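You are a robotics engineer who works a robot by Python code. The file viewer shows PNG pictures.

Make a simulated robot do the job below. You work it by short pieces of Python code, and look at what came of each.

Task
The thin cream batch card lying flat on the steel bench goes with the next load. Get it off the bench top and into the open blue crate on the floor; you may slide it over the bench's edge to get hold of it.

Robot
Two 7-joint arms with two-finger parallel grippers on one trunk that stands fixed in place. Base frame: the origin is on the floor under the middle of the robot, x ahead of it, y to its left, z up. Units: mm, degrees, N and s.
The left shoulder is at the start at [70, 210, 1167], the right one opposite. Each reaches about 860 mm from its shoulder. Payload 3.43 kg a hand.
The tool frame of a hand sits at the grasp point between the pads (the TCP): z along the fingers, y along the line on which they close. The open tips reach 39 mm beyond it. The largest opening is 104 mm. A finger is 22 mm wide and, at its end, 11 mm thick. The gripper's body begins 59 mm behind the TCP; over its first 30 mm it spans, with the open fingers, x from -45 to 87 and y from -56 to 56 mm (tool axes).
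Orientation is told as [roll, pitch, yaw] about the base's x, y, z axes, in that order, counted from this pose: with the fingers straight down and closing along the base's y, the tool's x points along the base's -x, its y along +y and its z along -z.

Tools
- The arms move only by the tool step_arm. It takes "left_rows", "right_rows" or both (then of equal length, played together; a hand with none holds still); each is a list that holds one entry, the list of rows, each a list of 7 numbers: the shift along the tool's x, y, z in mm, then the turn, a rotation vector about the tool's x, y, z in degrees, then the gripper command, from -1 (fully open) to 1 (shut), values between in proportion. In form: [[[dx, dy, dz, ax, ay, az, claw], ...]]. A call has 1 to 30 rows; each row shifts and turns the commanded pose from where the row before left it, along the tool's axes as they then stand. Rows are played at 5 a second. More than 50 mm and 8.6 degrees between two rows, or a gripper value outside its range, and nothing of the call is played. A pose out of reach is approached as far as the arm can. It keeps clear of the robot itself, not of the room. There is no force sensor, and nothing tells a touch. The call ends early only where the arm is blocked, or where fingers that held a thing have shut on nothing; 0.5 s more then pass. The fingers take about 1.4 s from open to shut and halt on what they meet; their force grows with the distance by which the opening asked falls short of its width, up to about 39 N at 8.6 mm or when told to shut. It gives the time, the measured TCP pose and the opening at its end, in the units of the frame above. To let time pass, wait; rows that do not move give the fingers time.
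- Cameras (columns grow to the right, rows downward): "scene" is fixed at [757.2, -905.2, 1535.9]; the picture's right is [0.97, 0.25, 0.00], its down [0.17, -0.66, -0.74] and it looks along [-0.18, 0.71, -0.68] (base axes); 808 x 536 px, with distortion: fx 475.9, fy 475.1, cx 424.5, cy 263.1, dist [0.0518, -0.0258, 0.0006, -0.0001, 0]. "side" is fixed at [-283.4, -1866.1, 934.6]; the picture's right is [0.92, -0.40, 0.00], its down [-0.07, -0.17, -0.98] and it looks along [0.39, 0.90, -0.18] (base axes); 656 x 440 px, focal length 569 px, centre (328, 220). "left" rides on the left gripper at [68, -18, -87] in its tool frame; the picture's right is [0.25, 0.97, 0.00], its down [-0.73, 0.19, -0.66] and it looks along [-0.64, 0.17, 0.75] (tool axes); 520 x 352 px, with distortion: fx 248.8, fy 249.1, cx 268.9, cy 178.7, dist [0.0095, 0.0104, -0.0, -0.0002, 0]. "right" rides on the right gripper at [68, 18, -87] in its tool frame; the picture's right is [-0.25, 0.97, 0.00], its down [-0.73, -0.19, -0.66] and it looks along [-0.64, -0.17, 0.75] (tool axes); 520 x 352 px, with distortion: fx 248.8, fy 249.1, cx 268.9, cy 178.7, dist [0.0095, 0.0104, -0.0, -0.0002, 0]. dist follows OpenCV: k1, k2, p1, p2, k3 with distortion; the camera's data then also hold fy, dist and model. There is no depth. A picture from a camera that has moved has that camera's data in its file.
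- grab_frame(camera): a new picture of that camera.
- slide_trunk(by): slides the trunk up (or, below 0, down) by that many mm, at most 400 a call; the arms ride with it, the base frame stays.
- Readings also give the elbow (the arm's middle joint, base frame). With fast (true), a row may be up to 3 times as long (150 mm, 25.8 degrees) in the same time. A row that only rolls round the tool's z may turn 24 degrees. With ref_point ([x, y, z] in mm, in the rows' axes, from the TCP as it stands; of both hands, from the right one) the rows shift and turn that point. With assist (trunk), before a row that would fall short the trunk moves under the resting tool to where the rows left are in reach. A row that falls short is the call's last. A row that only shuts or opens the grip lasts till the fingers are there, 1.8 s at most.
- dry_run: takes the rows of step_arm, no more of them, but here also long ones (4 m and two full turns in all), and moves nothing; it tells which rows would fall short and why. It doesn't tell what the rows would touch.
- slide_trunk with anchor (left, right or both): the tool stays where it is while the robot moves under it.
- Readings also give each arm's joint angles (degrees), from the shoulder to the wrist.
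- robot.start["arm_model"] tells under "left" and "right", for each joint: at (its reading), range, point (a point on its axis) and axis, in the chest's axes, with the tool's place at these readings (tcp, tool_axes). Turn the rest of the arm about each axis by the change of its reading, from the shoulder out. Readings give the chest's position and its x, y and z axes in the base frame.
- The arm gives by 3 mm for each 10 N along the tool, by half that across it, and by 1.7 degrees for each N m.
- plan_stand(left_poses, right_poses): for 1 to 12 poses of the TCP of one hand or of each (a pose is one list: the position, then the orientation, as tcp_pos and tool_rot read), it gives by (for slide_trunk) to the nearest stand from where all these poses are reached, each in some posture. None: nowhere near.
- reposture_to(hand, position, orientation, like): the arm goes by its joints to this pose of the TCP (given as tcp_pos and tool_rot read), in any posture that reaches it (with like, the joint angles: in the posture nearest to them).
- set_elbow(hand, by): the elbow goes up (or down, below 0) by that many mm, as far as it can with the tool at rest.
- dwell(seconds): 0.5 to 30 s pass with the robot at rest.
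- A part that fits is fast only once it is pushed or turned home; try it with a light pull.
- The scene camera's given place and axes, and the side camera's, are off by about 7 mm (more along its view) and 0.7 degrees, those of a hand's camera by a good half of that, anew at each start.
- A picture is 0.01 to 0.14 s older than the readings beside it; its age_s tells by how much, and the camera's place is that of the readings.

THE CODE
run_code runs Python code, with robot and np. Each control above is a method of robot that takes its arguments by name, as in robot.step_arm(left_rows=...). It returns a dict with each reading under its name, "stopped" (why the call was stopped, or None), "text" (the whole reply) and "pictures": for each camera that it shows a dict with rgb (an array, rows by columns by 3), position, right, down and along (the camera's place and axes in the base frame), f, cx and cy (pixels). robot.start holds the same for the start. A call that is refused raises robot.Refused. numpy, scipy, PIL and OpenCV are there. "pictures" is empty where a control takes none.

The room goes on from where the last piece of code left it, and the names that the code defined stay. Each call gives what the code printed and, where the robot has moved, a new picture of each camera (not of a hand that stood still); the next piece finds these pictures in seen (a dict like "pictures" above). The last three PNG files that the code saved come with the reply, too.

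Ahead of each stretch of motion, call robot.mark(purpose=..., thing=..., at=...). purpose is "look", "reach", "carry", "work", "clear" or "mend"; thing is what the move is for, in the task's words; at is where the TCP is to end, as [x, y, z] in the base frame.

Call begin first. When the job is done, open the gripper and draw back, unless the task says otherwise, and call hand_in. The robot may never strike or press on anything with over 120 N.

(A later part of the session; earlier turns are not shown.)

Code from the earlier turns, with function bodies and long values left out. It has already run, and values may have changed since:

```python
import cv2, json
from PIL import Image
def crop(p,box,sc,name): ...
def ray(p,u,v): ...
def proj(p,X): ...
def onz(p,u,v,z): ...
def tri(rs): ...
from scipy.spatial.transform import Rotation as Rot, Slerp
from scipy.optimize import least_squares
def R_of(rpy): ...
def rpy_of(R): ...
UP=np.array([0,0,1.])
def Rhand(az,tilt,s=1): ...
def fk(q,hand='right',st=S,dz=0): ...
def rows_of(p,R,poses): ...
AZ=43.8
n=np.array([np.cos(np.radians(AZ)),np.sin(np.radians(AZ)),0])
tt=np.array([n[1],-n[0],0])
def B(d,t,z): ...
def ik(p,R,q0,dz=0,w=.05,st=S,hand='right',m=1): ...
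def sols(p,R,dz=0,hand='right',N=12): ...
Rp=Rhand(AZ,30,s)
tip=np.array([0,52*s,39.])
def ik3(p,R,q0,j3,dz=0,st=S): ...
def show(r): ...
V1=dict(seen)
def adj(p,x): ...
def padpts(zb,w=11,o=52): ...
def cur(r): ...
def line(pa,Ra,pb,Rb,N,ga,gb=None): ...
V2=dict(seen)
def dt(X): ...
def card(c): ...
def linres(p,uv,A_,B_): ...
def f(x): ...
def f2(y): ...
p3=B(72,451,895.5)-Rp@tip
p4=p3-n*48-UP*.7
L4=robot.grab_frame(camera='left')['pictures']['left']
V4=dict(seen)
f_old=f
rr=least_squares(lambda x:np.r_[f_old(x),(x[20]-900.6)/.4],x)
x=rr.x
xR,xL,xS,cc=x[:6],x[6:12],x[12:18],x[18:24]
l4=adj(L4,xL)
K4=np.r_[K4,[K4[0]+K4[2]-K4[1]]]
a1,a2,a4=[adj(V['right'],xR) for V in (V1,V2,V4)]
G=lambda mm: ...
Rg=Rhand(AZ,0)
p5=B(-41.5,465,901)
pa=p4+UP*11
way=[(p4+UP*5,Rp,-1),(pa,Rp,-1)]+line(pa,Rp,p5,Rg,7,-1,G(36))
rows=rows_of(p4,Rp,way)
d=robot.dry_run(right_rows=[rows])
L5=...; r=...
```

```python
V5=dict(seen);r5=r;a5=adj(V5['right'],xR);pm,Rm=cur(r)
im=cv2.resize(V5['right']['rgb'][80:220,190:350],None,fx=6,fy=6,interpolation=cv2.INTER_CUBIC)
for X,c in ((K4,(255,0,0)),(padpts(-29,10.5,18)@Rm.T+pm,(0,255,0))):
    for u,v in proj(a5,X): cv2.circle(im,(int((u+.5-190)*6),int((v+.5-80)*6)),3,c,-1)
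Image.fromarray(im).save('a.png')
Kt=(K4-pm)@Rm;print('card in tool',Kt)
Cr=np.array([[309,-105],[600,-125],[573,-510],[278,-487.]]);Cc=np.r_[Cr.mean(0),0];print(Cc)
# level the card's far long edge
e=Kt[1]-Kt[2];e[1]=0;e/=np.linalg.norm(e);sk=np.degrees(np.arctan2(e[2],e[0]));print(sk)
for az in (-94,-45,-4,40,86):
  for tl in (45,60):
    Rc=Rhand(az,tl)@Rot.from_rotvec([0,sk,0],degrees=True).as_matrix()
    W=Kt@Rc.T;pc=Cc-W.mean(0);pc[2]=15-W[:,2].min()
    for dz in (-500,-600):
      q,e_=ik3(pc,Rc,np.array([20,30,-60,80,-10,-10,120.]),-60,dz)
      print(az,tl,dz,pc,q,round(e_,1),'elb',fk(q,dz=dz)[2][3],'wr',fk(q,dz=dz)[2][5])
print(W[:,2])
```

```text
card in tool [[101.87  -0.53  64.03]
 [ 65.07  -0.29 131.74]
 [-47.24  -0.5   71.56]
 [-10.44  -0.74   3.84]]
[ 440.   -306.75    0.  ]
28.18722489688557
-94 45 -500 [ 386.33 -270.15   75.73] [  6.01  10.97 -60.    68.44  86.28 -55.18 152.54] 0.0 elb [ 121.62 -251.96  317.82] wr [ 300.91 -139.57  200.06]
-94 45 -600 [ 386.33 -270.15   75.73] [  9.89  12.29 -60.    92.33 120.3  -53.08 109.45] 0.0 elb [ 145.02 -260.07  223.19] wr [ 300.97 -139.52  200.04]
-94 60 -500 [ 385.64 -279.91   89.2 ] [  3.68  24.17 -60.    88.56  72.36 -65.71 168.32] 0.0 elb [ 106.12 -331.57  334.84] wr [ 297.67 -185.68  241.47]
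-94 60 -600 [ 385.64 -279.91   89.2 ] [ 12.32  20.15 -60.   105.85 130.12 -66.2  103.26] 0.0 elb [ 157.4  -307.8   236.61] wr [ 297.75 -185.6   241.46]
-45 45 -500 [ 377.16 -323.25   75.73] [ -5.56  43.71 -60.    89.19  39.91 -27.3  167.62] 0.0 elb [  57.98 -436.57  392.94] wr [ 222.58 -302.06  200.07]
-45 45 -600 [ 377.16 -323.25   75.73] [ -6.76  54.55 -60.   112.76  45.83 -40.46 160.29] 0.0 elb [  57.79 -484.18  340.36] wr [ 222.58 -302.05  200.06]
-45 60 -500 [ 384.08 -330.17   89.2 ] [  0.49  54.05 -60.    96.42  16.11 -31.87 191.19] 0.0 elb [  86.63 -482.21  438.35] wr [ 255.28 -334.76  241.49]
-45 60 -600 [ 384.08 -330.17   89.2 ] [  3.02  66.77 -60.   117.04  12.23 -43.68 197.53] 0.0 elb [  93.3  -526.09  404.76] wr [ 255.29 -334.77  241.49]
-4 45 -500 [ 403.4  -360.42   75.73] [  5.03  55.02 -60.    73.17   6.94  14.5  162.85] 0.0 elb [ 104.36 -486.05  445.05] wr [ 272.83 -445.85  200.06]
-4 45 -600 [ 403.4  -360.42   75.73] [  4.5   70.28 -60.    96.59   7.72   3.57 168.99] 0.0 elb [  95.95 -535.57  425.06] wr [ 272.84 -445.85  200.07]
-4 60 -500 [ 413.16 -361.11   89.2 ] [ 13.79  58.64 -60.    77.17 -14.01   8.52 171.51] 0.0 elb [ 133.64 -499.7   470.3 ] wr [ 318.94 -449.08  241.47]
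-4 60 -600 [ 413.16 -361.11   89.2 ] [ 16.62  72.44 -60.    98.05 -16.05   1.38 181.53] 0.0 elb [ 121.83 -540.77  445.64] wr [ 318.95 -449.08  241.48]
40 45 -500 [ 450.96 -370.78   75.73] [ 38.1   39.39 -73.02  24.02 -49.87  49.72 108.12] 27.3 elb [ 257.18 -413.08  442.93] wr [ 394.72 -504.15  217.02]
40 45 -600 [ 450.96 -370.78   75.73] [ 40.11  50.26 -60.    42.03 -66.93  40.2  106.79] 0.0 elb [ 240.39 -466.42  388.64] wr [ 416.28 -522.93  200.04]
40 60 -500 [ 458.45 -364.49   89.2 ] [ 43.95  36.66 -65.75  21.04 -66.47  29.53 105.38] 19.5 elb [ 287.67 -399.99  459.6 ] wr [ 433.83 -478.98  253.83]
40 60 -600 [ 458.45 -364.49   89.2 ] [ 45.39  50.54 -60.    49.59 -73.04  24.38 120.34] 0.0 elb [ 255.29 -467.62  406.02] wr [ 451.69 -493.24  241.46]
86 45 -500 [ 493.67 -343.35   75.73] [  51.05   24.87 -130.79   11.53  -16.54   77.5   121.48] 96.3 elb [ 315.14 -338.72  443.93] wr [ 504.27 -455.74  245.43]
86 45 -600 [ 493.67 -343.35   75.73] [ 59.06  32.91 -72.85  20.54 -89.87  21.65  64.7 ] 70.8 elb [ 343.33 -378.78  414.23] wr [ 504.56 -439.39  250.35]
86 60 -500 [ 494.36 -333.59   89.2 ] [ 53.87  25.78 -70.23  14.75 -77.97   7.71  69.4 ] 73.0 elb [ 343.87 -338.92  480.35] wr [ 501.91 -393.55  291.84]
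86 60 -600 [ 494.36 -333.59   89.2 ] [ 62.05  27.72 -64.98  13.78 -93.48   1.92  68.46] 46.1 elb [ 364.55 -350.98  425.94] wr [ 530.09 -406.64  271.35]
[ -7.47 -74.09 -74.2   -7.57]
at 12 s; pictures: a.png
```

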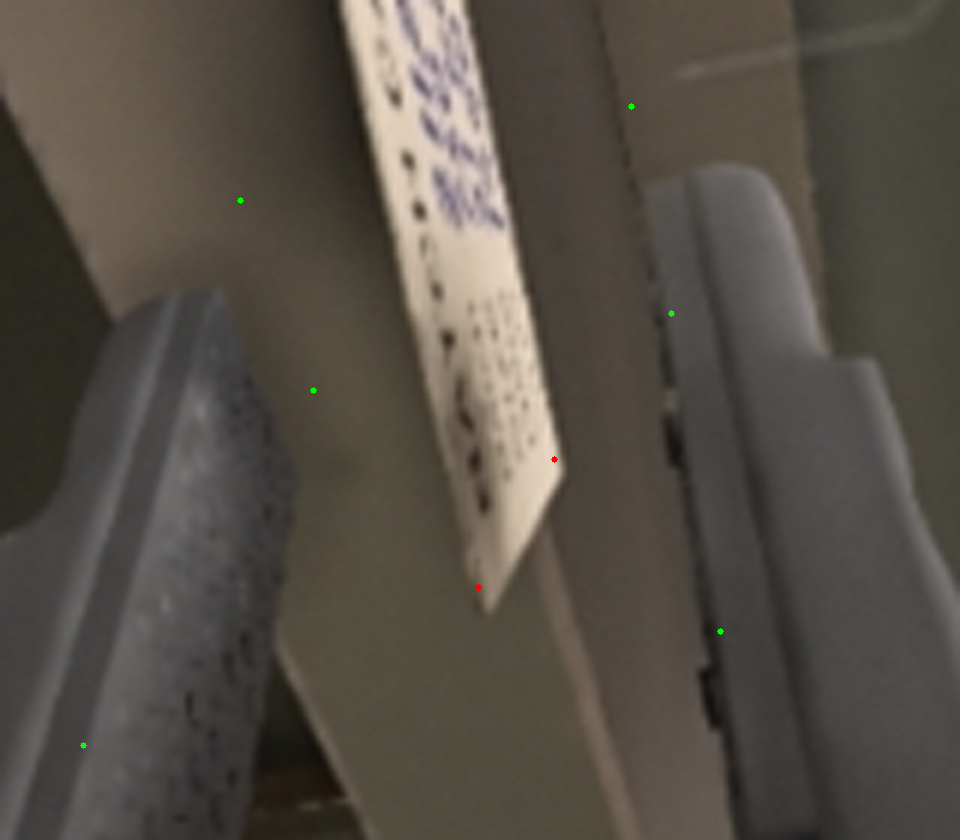

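```python
crop(V5['right'],(130,90,390,290),5,'a.png')
def ontool(p,uv,y):
    o,d=ray(p,*uv);o=(o-pm)@Rm;d=d@Rm;return o+d*(y-o[1])/d[1]
for uv in ((218,290),(295,465)): print(ontool(a5,np.array(uv)/6+[189.5,79.5],-18))
for uv in ((195,239),(219,270)): print(ontool(a5,np.array(uv),-18))
for uv in ((218,290),(640,185)):
    o,d=ray(a5,*(np.array(uv)/6+[189.5,79.5]));o=(o-pm)@Rm;d=d@Rm;print(o+d*(10.5-o[0])/d[0])
l5=adj(L5,xL)
for uv in ((310,318),(250,352)): print('L',ontool(l5,np.array(uv)/6+[169.5,99.5],26))
for a,b in (((488,615),(408,903)),((565,468),(574,738))):
    X,e_=tri([ray(a5,*(np.array(a)/6+[189.5,79.5])),ray(a4,*(np.array(b)/4+[219.5,-.5]))]);print(dt(X),(X-pm)@Rm,e_)
```

```text
[ 10.04 -18.    23.4 ]
[ -9.28 -18.    24.73]
[  9.58 -18.   -42.62]
[ -9.42 -18.   -42.17]
[ 10.5  -17.68  22.46]
[10.5  17.64 23.82]
L [14.26 26.   25.93]
L [-8.1  26.   27.41]
[[-39.11 478.48 899.82]] [-13.57  -0.97   4.14] [np.float64(0.29440505895255387), np.float64(0.2944050589526811)]
[[ 24.52 511.63 901.6 ]] [-46.39   1.03  67.93] [np.float64(0.09212730430294157), np.float64(0.09212730430289426)]
at 12 s; pictures: a.png
```

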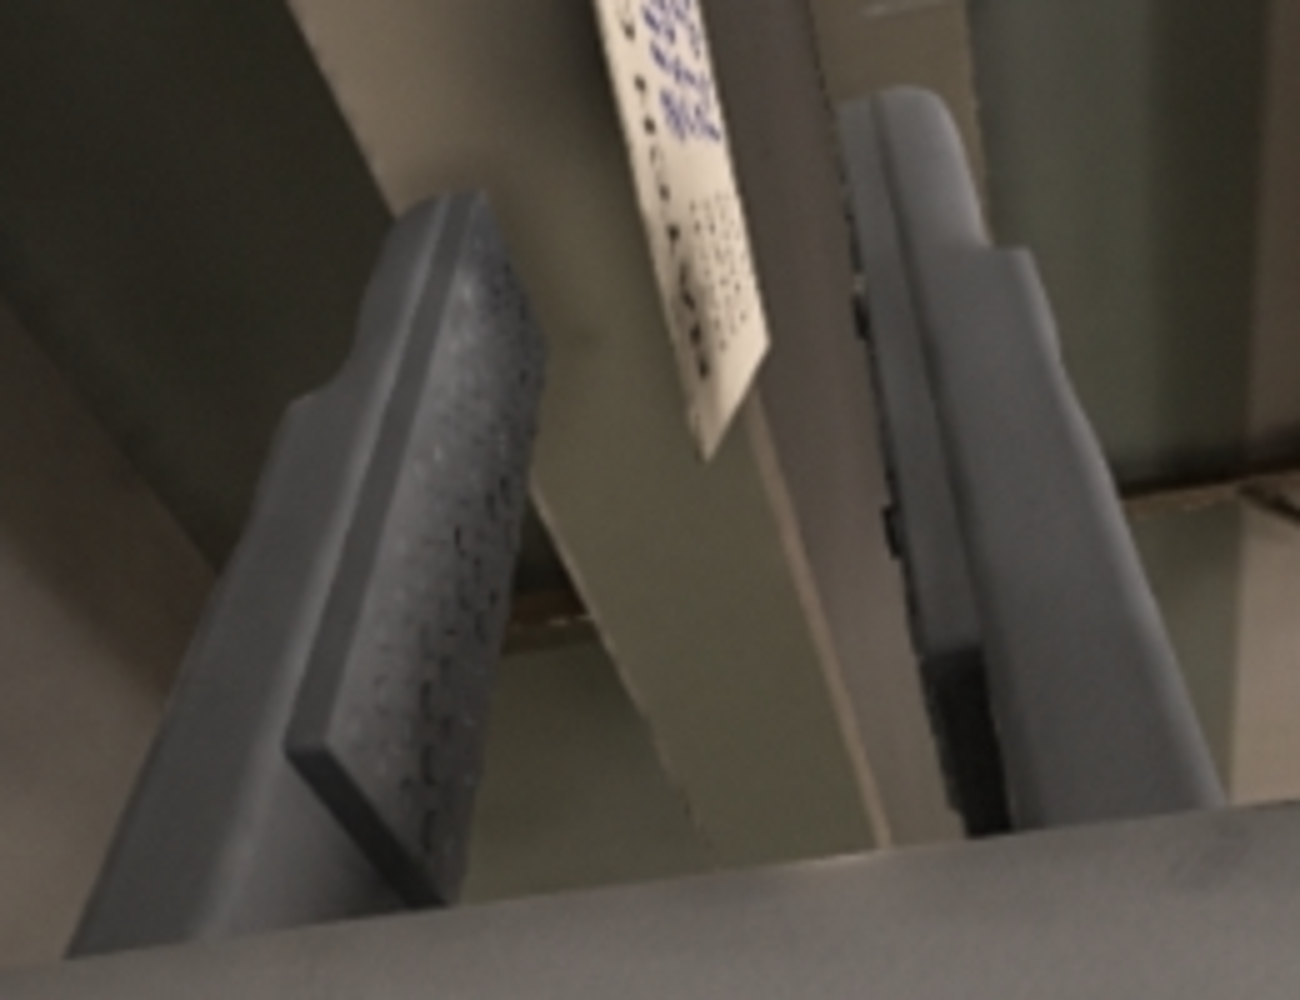

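```python
p6=p5+n*20.5+tt*5+UP*.4
rows=rows_of(p5,Rg,line(p5,Rg,p6,Rg,4,G(30),G(14))+[(p6,Rg,G(14)),(p6,Rg,1),(p6,Rg,1)])
robot.mark(purpose="reach",thing="batch card",at=p6.tolist())
r=robot.step_arm(right_rows=[rows]);show(r);print(p6,dt(cur(r)[0]))
L6=robot.grab_frame(camera='left')['pictures']['left'];crop(L6,(170,100,330,220),6,'c.png')
```

```text
None 14.8 [759.4, 76.6, 900.9] [89.6, 0.1, -46.3] 0.6 [48.5, 2.3, -42.9, 49.2, -11.4, 9.0, 120.7] elbow [347.8, -204.1, 947.9] chest [5.5, 1.1, 1167.3] L [559.4, 122.3, 1188.9]
[760.24  77.86 901.4 ] [[-22.48 470.33 900.9 ]]
at 15 s; pictures: scene, right, side, c.png
```

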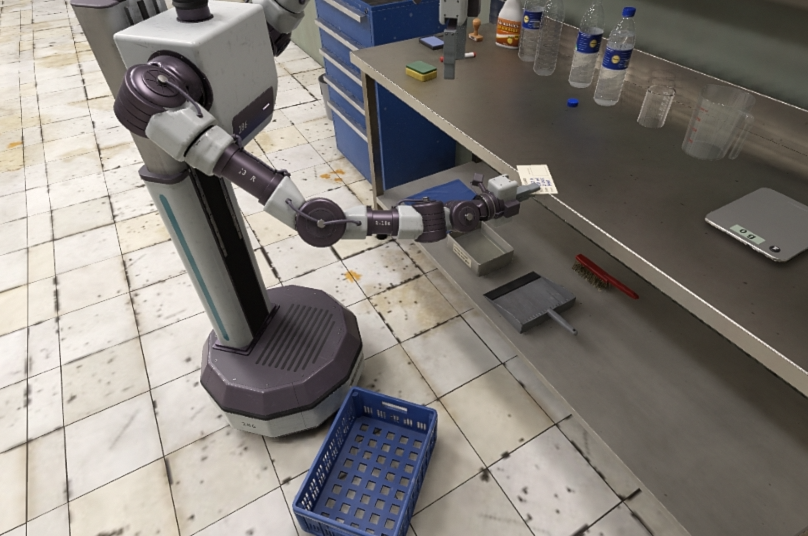

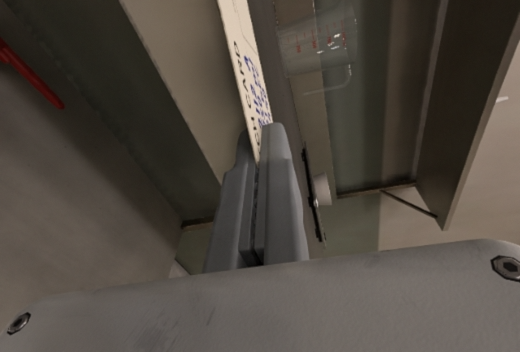

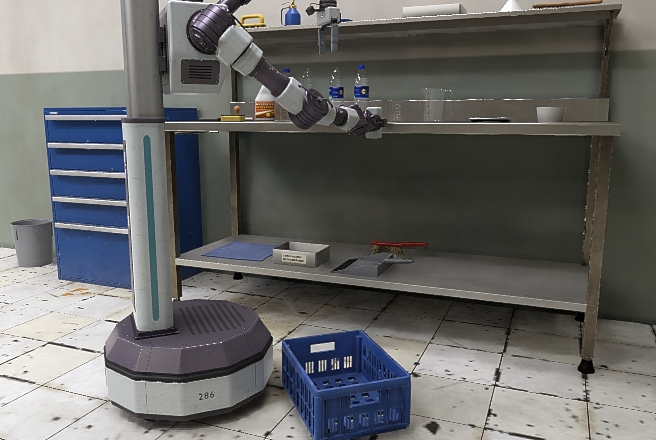

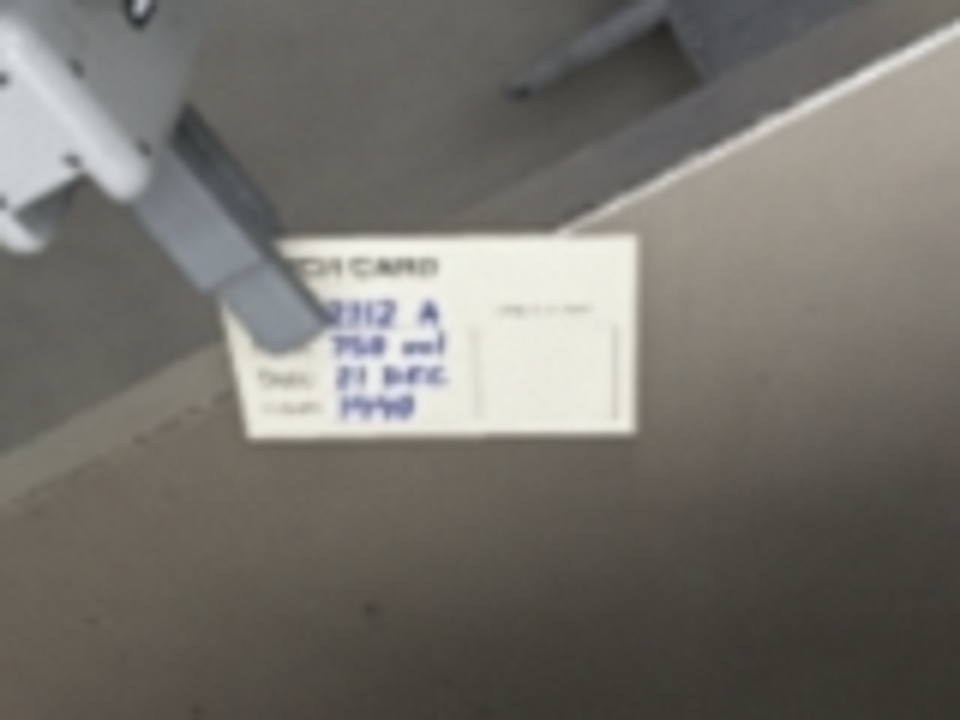

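```python
V6=dict(seen);r6=r;pm,Rm=cur(r);Kt=(K4-pm)@Rm;Kt[:,1]=0;print(Kt)
def box(x,y,z,k=5): return np.array([[a,b,c] for a in np.linspace(*x,k) for b in np.linspace(*y,k) for c in np.linspace(*z,k)])
HP=np.r_[box((-45,35),(-62,62),(-125,-59)),box((48,92),(-4,40),(-120,-65))]
def walld(X,Cr=Cr,h=175):
    X=np.atleast_2d(X);o=[]
    for i in range(4):
        a,b=Cr[i-1],Cr[i];u=np.clip((X[:,:2]-a)@(b-a)/((b-a)@(b-a)),0,1)
        o.append(np.hypot(np.maximum(np.linalg.norm(X[:,:2]-a-u[:,None]*(b-a),axis=1)-12,0),np.maximum(X[:,2]-h,0)))
    return np.min(o)
for az in (10,25,40):
  for tl in (50,60):
   for off in ((15,0),(20,30)):
    Rc=Rhand(az,tl)@Rot.from_rotvec([0,sk,0],degrees=True).as_matrix()
    W=Kt@Rc.T;pc=Cc+[*off,0]-W.mean(0);pc[2]=12-W[:,2].min();dz=-620
    q,e_=ik3(pc,Rc,np.array([20,30,-60,80,-10,-10,120.]),-48,dz);J=fk(q,dz=dz)[2]
    print(az,tl,off,pc.round(),q.round(),round(e_,1),'elb',J[3].round(),'hand',round(walld(HP@Rc.T+pc)),'card',round(walld(W+pc)),'wrist',round(walld(np.linspace(J[5],J[6],5))),'fore',round(walld(np.linspace(J[3],J[5],9))))
```

```text
[[107.04   0.    43.68]
 [ 70.     0.   111.27]
 [-42.09   0.    50.69]
 [ -5.05   0.   -16.9 ]]
10 50 (15, 0) [ 447. -360.   62.] [ 14.  65. -48.  85. -25.  15. 159.] 0.0 elb [ 131. -521.  386.] hand 6 card 81 wrist 21 fore 23
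10 50 (20, 30) [ 452. -330.   62.] [ 14.  63. -48.  88. -25.  10. 160.] 0.0 elb [ 135. -515.  376.] hand 31 card 78 wrist 44 fore 44
10 60 (15, 0) [ 451. -359.   68.] [ 22.  63. -48.  83. -40.  11. 164.] 0.0 elb [ 154. -518.  389.] hand 9 card 86 wrist 40 fore 48
10 60 (20, 30) [ 456. -329.   68.] [ 22.  62. -48.  87. -40.   7. 166.] 0.0 elb [ 159. -512.  380.] hand 39 card 83 wrist 64 fore 65
25 50 (15, 0) [ 461. -360.   62.] [ 26.  58. -48.  69. -48.  25. 139.] 0.0 elb [ 178. -500.  371.] hand 0 card 67 wrist 11 fore 21
25 50 (20, 30) [ 466. -330.   62.] [ 25.  57. -48.  73. -45.  21. 143.] 0.0 elb [ 178. -496.  365.] hand 22 card 64 wrist 30 fore 30
25 60 (15, 0) [ 465. -358.   68.] [ 32.  56. -48.  67. -60.  18. 142.] 0.0 elb [ 203. -492.  376.] hand 0 card 72 wrist 33 fore 46
25 60 (20, 30) [ 470. -328.   68.] [ 32.  55. -48.  72. -58.  14. 147.] 0.0 elb [ 204. -488.  369.] hand 27 card 69 wrist 56 fore 58
40 50 (15, 0) [ 475. -357.   62.] [ 47.  41. -48.  22. -83.  24.  93.] 0.2 elb [ 290. -425.  368.] hand 0 card 58 wrist 8 fore 22
40 50 (20, 30) [ 480. -327.   62.] [ 40.  46. -48.  46. -73.  24. 112.] 0.0 elb [ 254. -449.  358.] hand 20 card 55 wrist 27 fore 27
40 60 (15, 0) [ 478. -354.   68.] [ 47.  43. -48.  34. -83.  14. 109.] 0.0 elb [ 285. -435.  374.] hand 0 card 62 wrist 35 fore 46
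40 60 (20, 30) [ 483. -324.   68.] [ 44.  44. -48.  47. -78.  14. 119.] 0.0 elb [ 271. -441.  366.] hand 16 card 59 wrist 58 fore 59
at 15 s; pictures: none, as the robot has not moved
```

```python
Rc=Rhand(18,55)@Rot.from_rotvec([0,sk,0],degrees=True).as_matrix()
W=Kt@Rc.T;pc=Cc+[10,70,0]-W.mean(0);pc[2]=12-W[:,2].min();print(pc,walld(HP@Rc.T+pc),walld(W+pc))
p7=pc+UP*780
ctl=[p6,p6+UP*70-n*70,p7+np.array([80,120,110]),p7]
sl=Slerp([0,1],Rot.from_matrix([Rg,Rc]));way=[];N=20
for k in range(1,N+1):
    u=k/N;u=.25*u+.75*u*u*(3-2*u)
    p=(1-u)**3*ctl[0]+3*u*(1-u)**2*ctl[1]+3*u*u*(1-u)*ctl[2]+u**3*ctl[3]
    w=float(np.clip((u-.12)/.88,0,1));way.append((p,sl(w).as_matrix(),1))
q=np.array(r['right_joint angles'])
for p,R_,g in way[::2]+way[-1:]:
    D=dt(Kt@R_.T+p);q,e_=ik(p,R_,q);print(p.round(),round(D[:,0].max()),round(D[:,2].min()),q.round(),round(e_,1))
rows=rows_of(p6,Rg,way);A=np.array(rows);print(np.linalg.norm(A[:,:3],axis=1).max(),np.linalg.norm(A[:,3:6],axis=1).max())
d=robot.dry_run(right_rows=[rows+rows_of(p7,Rc,[(pc+UP*600,Rc,1)])]);print(d['text'])
if 'would fall short' not in d['text']:
    robot.mark(purpose="carry",thing="batch card",at=pc.tolist())
    r=robot.step_arm(right_rows=[rows]);show(r)
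```

```text
[ 451.41 -289.82   65.25] 41.798383259310704 42.70596612857016
[757.  75. 905.] 86 905 [ 49.   2. -43.  48. -12.  10. 121.] 0.0
[745.  63. 917.] 69 917 [ 46.   6. -42.  57. -13.   5. 122.] 0.0
[722.  38. 931.] 35 926 [ 44.  12. -40.  71. -17.  -4. 127.] 0.0
[687.   0. 941.] -18 928 [ 41.  19. -38.  85. -26. -15. 139.] 0.0
[642. -51. 943.] -89 921 [ 40.  29. -35.  98. -37. -20. 154.] 0.0
[ 592. -109.  936.] -169 905 [ 38.  40. -33. 108. -47. -18. 169.] 0.0
[ 543. -167.  919.] -249 880 [ 27.  30.   1. 111. -83. -20. 171.] 0.6
[ 503. -219.  896.] -320 850 [ 21.  40.   3. 111. -83. -11. 171.] 9.4
[ 473. -258.  871.] -373 821 [ 17.  46.   3. 110. -83.  -6. 171.] 8.5
[ 456. -283.  851.] -406 799 [ 14.  50.   2. 108. -83.  -3. 171.] 4.6
[ 451. -290.  845.] -415 792 [ 14.  51.   1. 107. -83.  -3. 171.] 3.2
39.32566732488746 4.288876240911672
right hand would fall short: row 14, 15, 16, 17, 18, 19, 20 (row 14: joint 5, 7 at its end (1 is at the shoulder); short by 31.0 mm and 4.0 degrees; another posture of the arm reaches the last pose; with assist the robot looks for a place from which the rows are in reach)
at 15 s; pictures: scene, side
```

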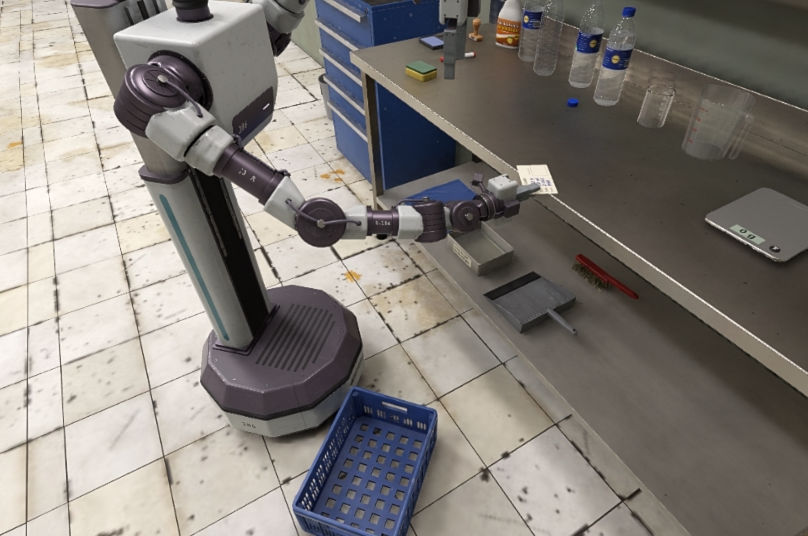

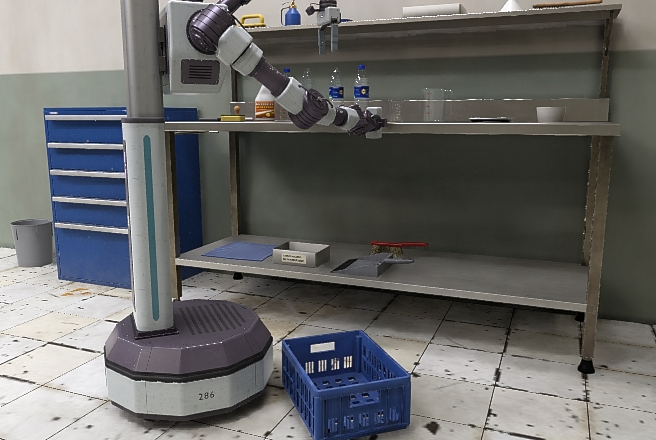

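```python
def plan(az,tl,skew,off,h):
    Rc=Rhand(az,tl)@Rot.from_rotvec([0,skew,0],degrees=True).as_matrix()
    W=Kt@Rc.T;pc=Cc+[*off,0]-W.mean(0);pc[2]=12-W[:,2].min()
    p7=pc+UP*h
    ctl=[p6,p6+UP*80-n*90,p7+np.array([70,90,170]),p7]
    sl=Slerp([0,1],Rot.from_matrix([Rg,Rc]));way=[];N=20
    for k in range(1,N+1):
        u=k/N;u=.25*u+.75*u*u*(3-2*u)
        p=(1-u)**3*ctl[0]+3*u*(1-u)**2*ctl[1]+3*u*u*(1-u)*ctl[2]+u**3*ctl[3]
        w=float(np.clip((u-.15)/.85,0,1))**1.3;way.append((p,sl(w).as_matrix(),1))
    return Rc,pc,p7,W,way
Rc,pc,p7,W,way=plan(20,53,sk,(25,70),600)
print(pc,walld(HP@Rc.T+pc),walld(W+pc))
q=np.array(r['right_joint angles'])
for p,R_,g in way[::2]+way[-1:]:
    D=dt(Kt@R_.T+p);q,e_=ik(p,R_,q);print(p.round(),round(D[:,0].max()),round(D[:,2].min()),q.round(),round(e_,1))
rows=rows_of(p6,Rg,way);A=np.array(rows);print(np.linalg.norm(A[:,:3],axis=1).max(),np.linalg.norm(A[:,3:6],axis=1).max())
d=robot.dry_run(right_rows=[rows+rows_of(p7,Rc,[(p7-UP*50,Rc,1)])]);print(d['text'])
```

```text
[ 467.57 -290.     63.92] 52.75680725031627 41.3804821903697
[757.  74. 905.] 85 905 [ 49.   2. -43.  48. -12.  10. 121.] 0.0
[742.  59. 917.] 64 917 [ 46.   6. -42.  58. -13.   5. 122.] 0.0
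[717.  31. 924.] 27 923 [ 42.  12. -40.  70. -14.  -0. 125.] 0.0
[682. -12. 918.] -29 911 [ 37.  20. -38.  83. -19.  -7. 131.] 0.0
[639. -66. 894.] -100 879 [ 32.  30. -36.  93. -25. -10. 140.] 0.0
[ 593. -126.  855.] -178 831 [ 26.  40. -34.  99. -30.  -8. 147.] 0.0
[ 549. -183.  805.] -254 771 [ 21.  47. -34.  99. -34.  -3. 151.] 0.0
[ 513. -231.  752.] -319 711 [ 18.  52. -35.  94. -37.   3. 152.] 0.0
[ 487. -265.  706.] -368 658 [ 18.  53. -37.  87. -41.   6. 150.] 0.0
[ 471. -285.  673.] -397 622 [ 19.  53. -40.  81. -44.   9. 149.] 0.0
[ 468. -290.  664.] -405 612 [ 20.  52. -41.  78. -45.   9. 148.] 0.0
44.26704640720961 4.569860407717962
every row is in reach
at 15 s; pictures: scene, side
```

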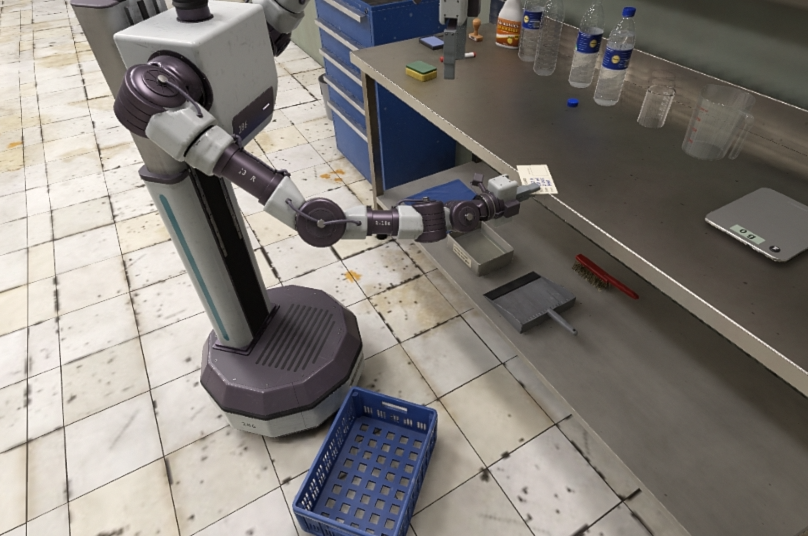

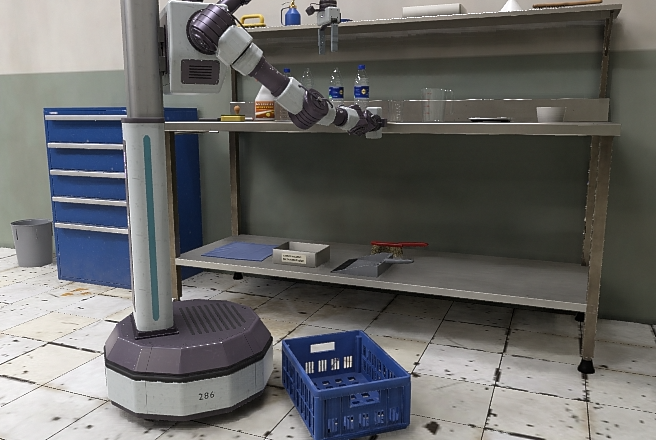

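```python
robot.mark(purpose="carry",thing="batch card",at=pc.tolist())
r=robot.step_arm(right_rows=[rows]);show(r);print(p7,rpy_of(Rc))
```

```text
None 19.4 [465.0, -291.9, 665.6] [40.3, 22.3, -52.6] 0.6 [18.4, 53.4, -40.0, 81.0, -44.8, 8.5, 149.2] elbow [162.6, -481.9, 960.0] chest [4.1, -2.9, 1167.1] L [559.1, 119.3, 1191.0]
[ 467.57 -290.    663.92] [ 40.53  22.16 -52.12]
at 19 s; pictures: scene, right, side
```

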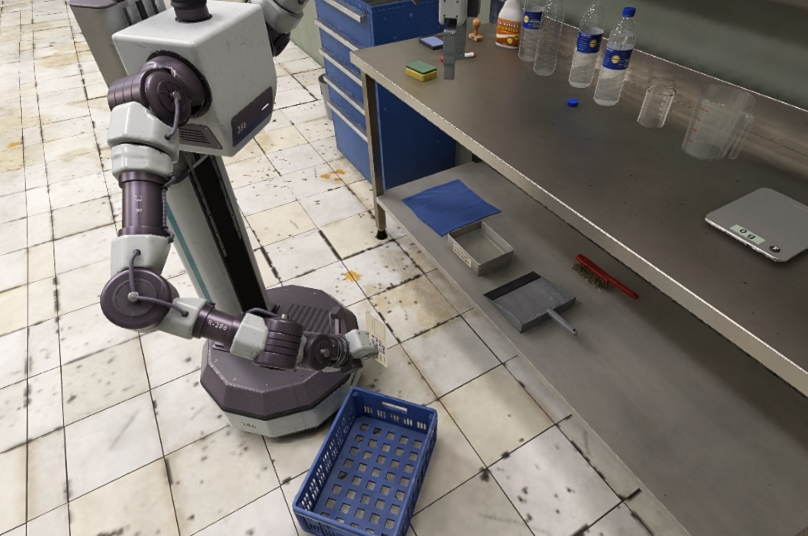

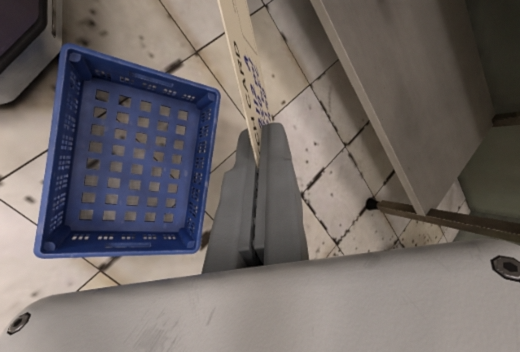

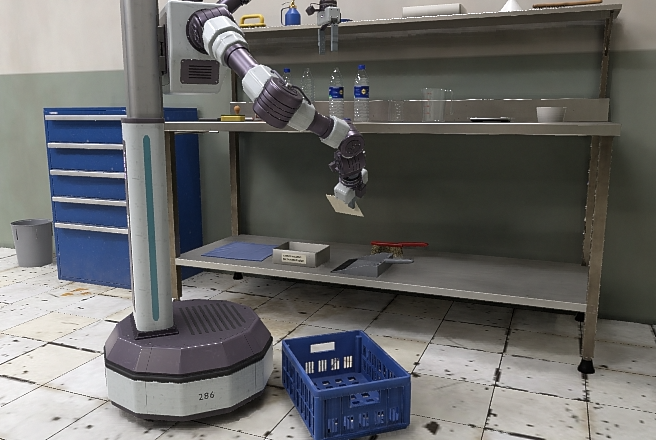

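```python
V7=dict(seen);r7=r;a7=adj(V7['right'],xR)
print(np.array([onz(a7,u,v,170) for u,v in ((61,42),(221,88),(200,251),(33,258))]))
crop(V7['right'],(20,30,240,270),4,'a.png')
r=robot.slide_trunk(by=-400);show(r)
```

```text
[[ 294.63  -96.49  170.  ]
 [ 590.71 -108.38  170.  ]
 [ 568.22 -503.    170.  ]
 [ 270.16 -487.01  170.  ]]
None 25.1 [463.6, -292.3, 266.6] [40.3, 22.3, -52.6] 0.6 [18.9, 53.7, -41.1, 81.0, -44.2, 8.9, 149.5] elbow [165.4, -484.6, 560.1] chest [3.0, -1.6, 766.7] L [558.2, 120.9, 790.4]
at 25 s; pictures: scene, right, left, side, a.png
```

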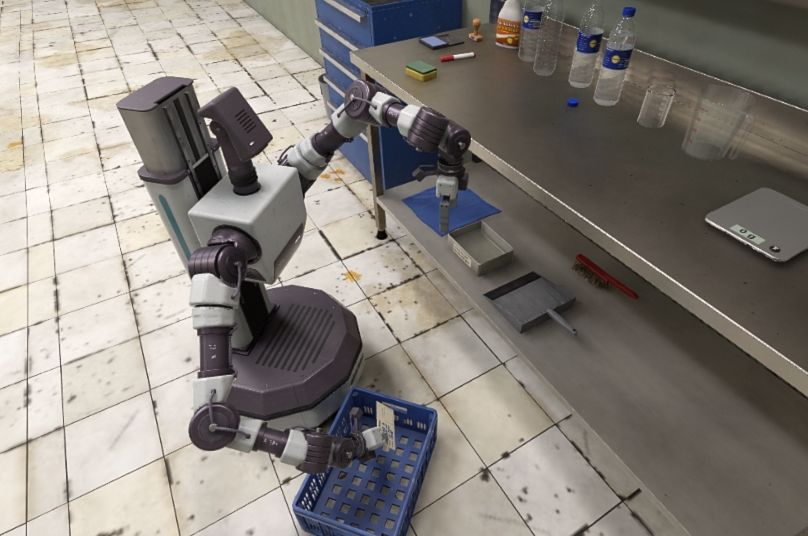

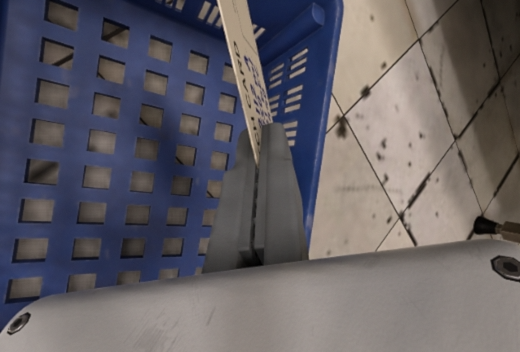

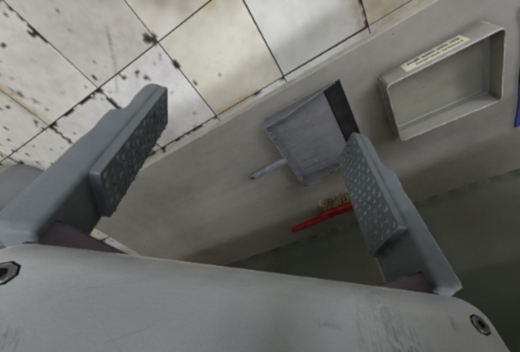

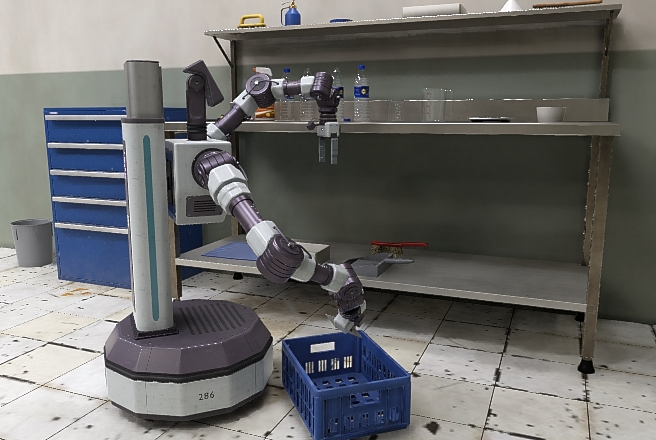

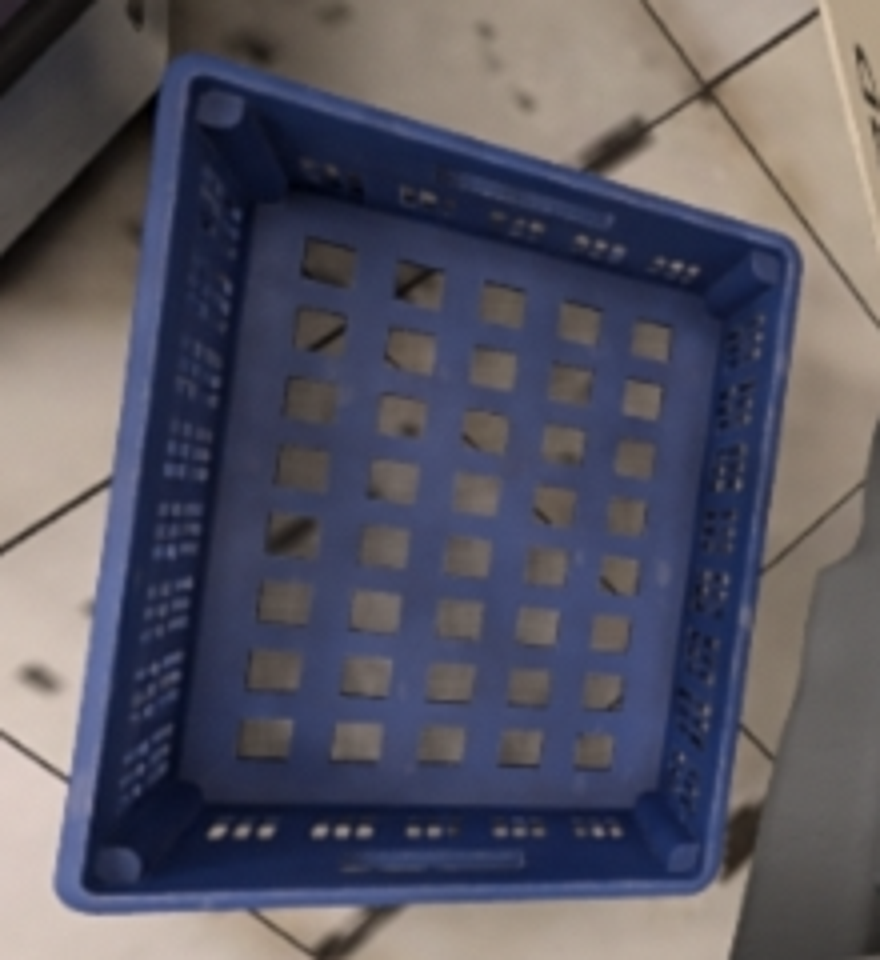

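```python
V8=dict(seen);r8=r;a8=adj(V8['right'],xR)
def blue(p):
    im=p['rgb'].astype(np.float32);return (im[...,2]-im[...,0])
def samp(p,img,X):
    uv=proj(p,X).astype(np.float32);return cv2.remap(img,uv[:,0].reshape(-1,100),uv[:,1].reshape(-1,100),cv2.INTER_LINEAR).ravel()
gx,gy=np.meshgrid(np.linspace(325,480,100),np.linspace(-430,-190,150))
b7,b8=blue(a7),cv2.GaussianBlur(blue(a8),(0,0),1.2)
for z in range(-10,30,3):
    X=np.c_[gx.ravel(),gy.ravel(),np.full(gx.size,float(z))];print(z,round(np.corrcoef(samp(a7,b7,X),samp(a8,b8,X))[0,1],3))
Cr2=np.array([[296,-97],[593,-111],[569,-504],[272,-487.]])
pm,Rm=cur(r);W=Kt@Rm.T;print(W)
for off in ((0,0),(-6,10),(-10,20)):
    pe=np.array([pm[0]+off[0],pm[1]+off[1],66]);print(pe,walld(HP@Rm.T+pe,Cr2),walld(W+pe,Cr2),walld(pe-np.linspace(130,200,5)[:,None]*Rm[:,2],Cr2))
crop(V8['right'],(0,0,360,300),4,'a.png');crop(V8['side'],(290,240,400,360),8,'b.png')
```

```text
-10 0.928
-7 0.937
-4 0.944
-1 0.95
2 0.953
5 0.956
8 0.957
11 0.955
14 0.952
17 0.946
20 0.937
23 0.926
26 0.912
29 0.896
[[-45.39 105.88   9.79]
 [ -1.73 120.75 -51.95]
 [ 40.79   0.63 -51.74]
 [ -2.87 -14.24  10.  ]]
[ 463.6 -292.3   66. ] 50.81376782746235 54.6613067598154 72.61441654280074
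[ 457.6 -282.3   66. ] 56.37420443297327 44.95491284065767 81.37223865342392
[ 453.6 -272.3   66. ] 51.76753426409849 35.15434739352472 90.41694817088865
at 25 s; pictures: a.png, b.png
```

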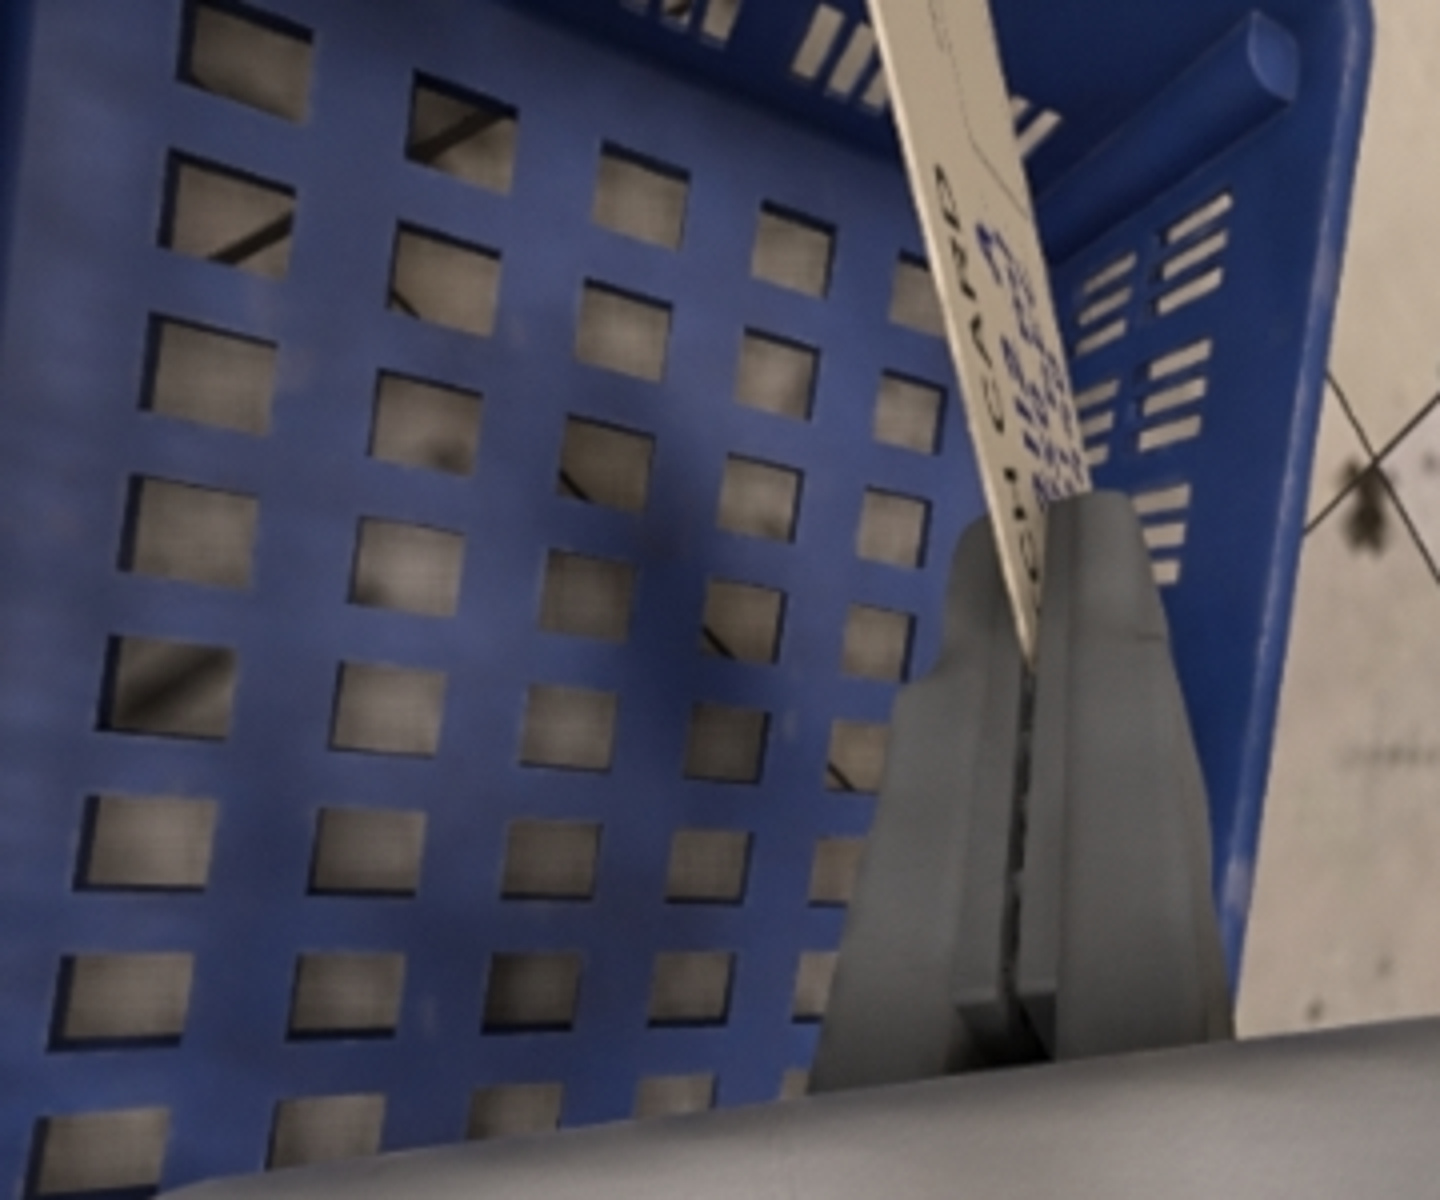

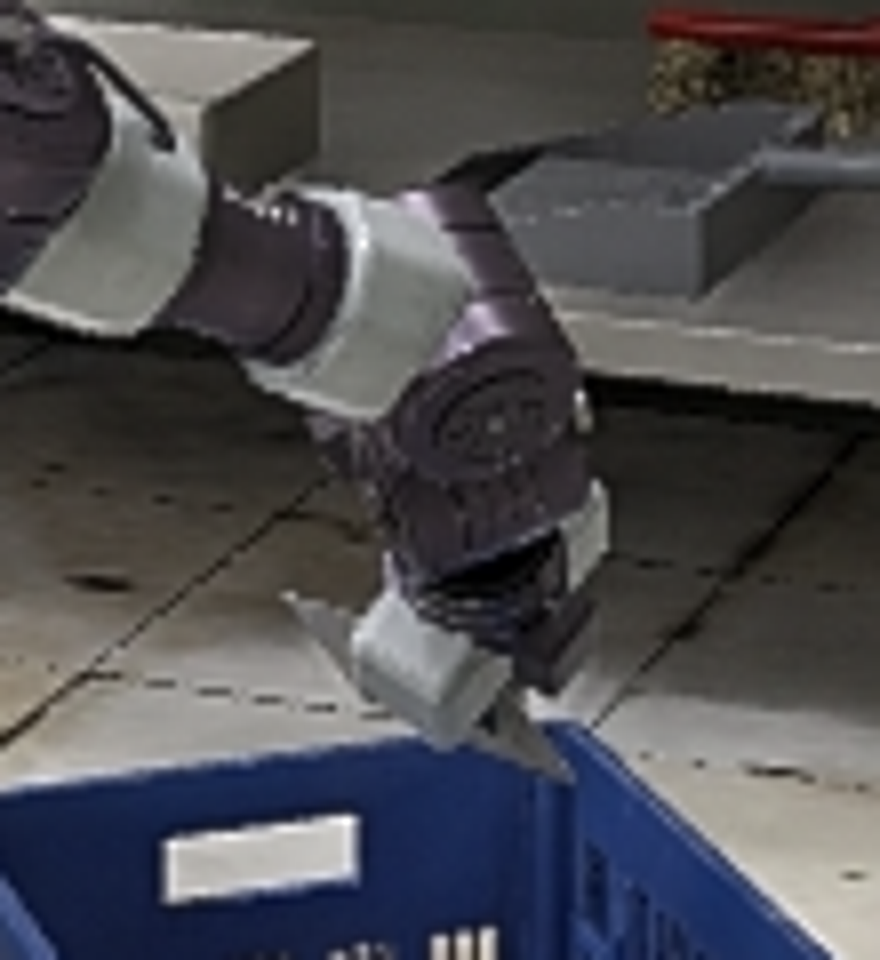

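```python
robot.mark(purpose="carry",thing="batch card",at=[460,-284,65])
r=robot.slide_trunk(by=-145);show(r)
```

```text
None 27.5 [464.1, -291.2, 120.1] [40.3, 22.3, -52.6] 0.6 [19.1, 53.6, -41.1, 80.7, -44.2, 8.9, 149.4] elbow [165.1, -481.1, 414.2] chest [1.3, -1.7, 622.2] L [558.0, 120.4, 645.5]
at 28 s; pictures: scene, right, left, side
```

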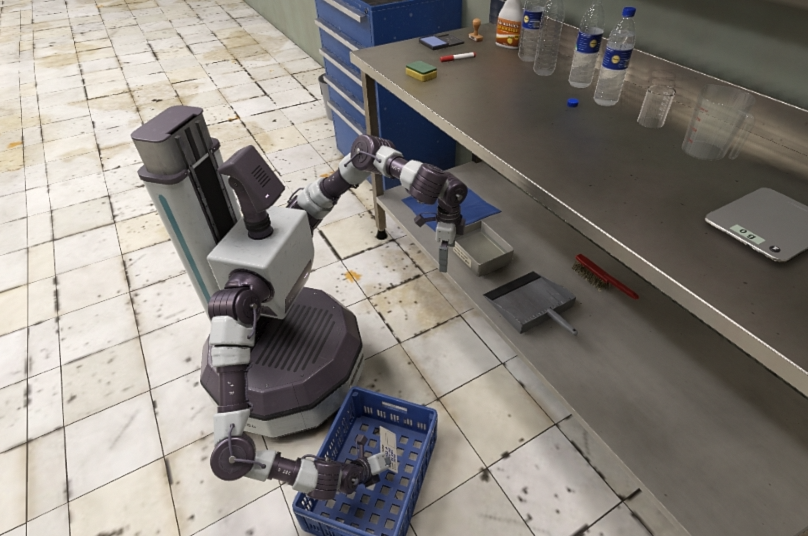

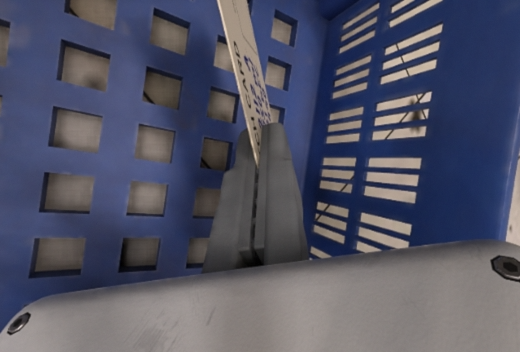

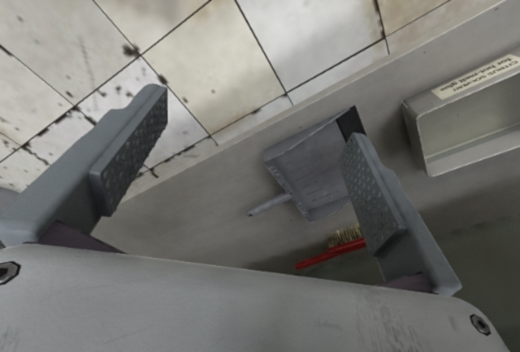

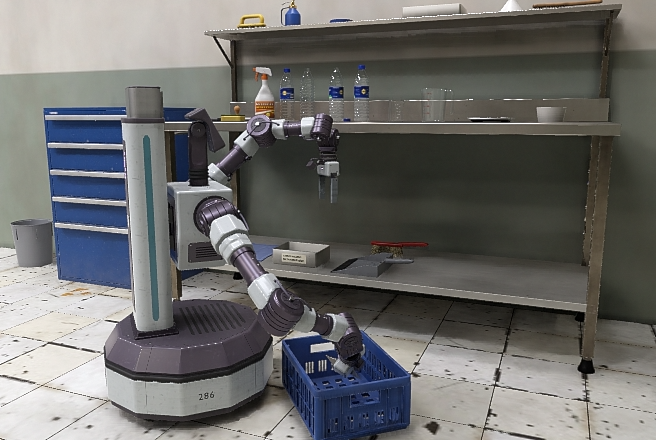

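```python
V9=dict(seen);r9=r;a9=adj(V9['right'],xR)
gx,gy=np.meshgrid(np.linspace(365,480,100),np.linspace(-335,-200,100))
b8,b9=blue(a8),cv2.GaussianBlur(blue(a9),(0,0),1.)
for z in range(0,18,2):
    X=np.c_[gx.ravel(),gy.ravel(),np.full(gx.size,float(z))];print(z,round(np.corrcoef(samp(a9,b9,X),samp(a8,b8,X))[0,1],3))
print('wall foot',[onz(a9,u,v,10) for u,v in ((322,50),(310,160))])
pm,Rm=cur(r);hb=-np.array([np.cos(np.radians(20)),np.sin(np.radians(20)),0])
pe=np.array([466,-277,65.]);pb=pe+hb*35+UP*14
for p in (pe,pb): print(p,walld(HP@Rm.T+p,Cr2),walld(W+p,Cr2),walld(p-np.linspace(130,200,5)[:,None]*Rm[:,2],Cr2))
print(robot.dry_run(right_rows=[rows_of(pm,Rm,[(pe,Rm,1),(pb,Rm,0),(pb+UP*110-hb*20,Rm,0)])])['text'])
crop(V9['scene'],(270,390,450,536),6,'a.png');crop(V9['side'],(270,280,430,440),6,'b.png')
```

```text
0 0.979
2 0.982
4 0.984
6 0.984
8 0.983
10 0.981
12 0.978
14 0.973
16 0.967
wall foot [array([ 578.5 , -163.43,   10.  ]), array([ 575.31, -277.79,   10.  ])]
[ 466. -277.   65.] 49.35084433736421 39.26527091652767 86.33920210403174
[ 433.11 -288.97   79.  ] 32.340931416730406 52.77131370286057 80.53324863216768
every row is in reach
at 28 s; pictures: scene, side, a.png, b.png
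```

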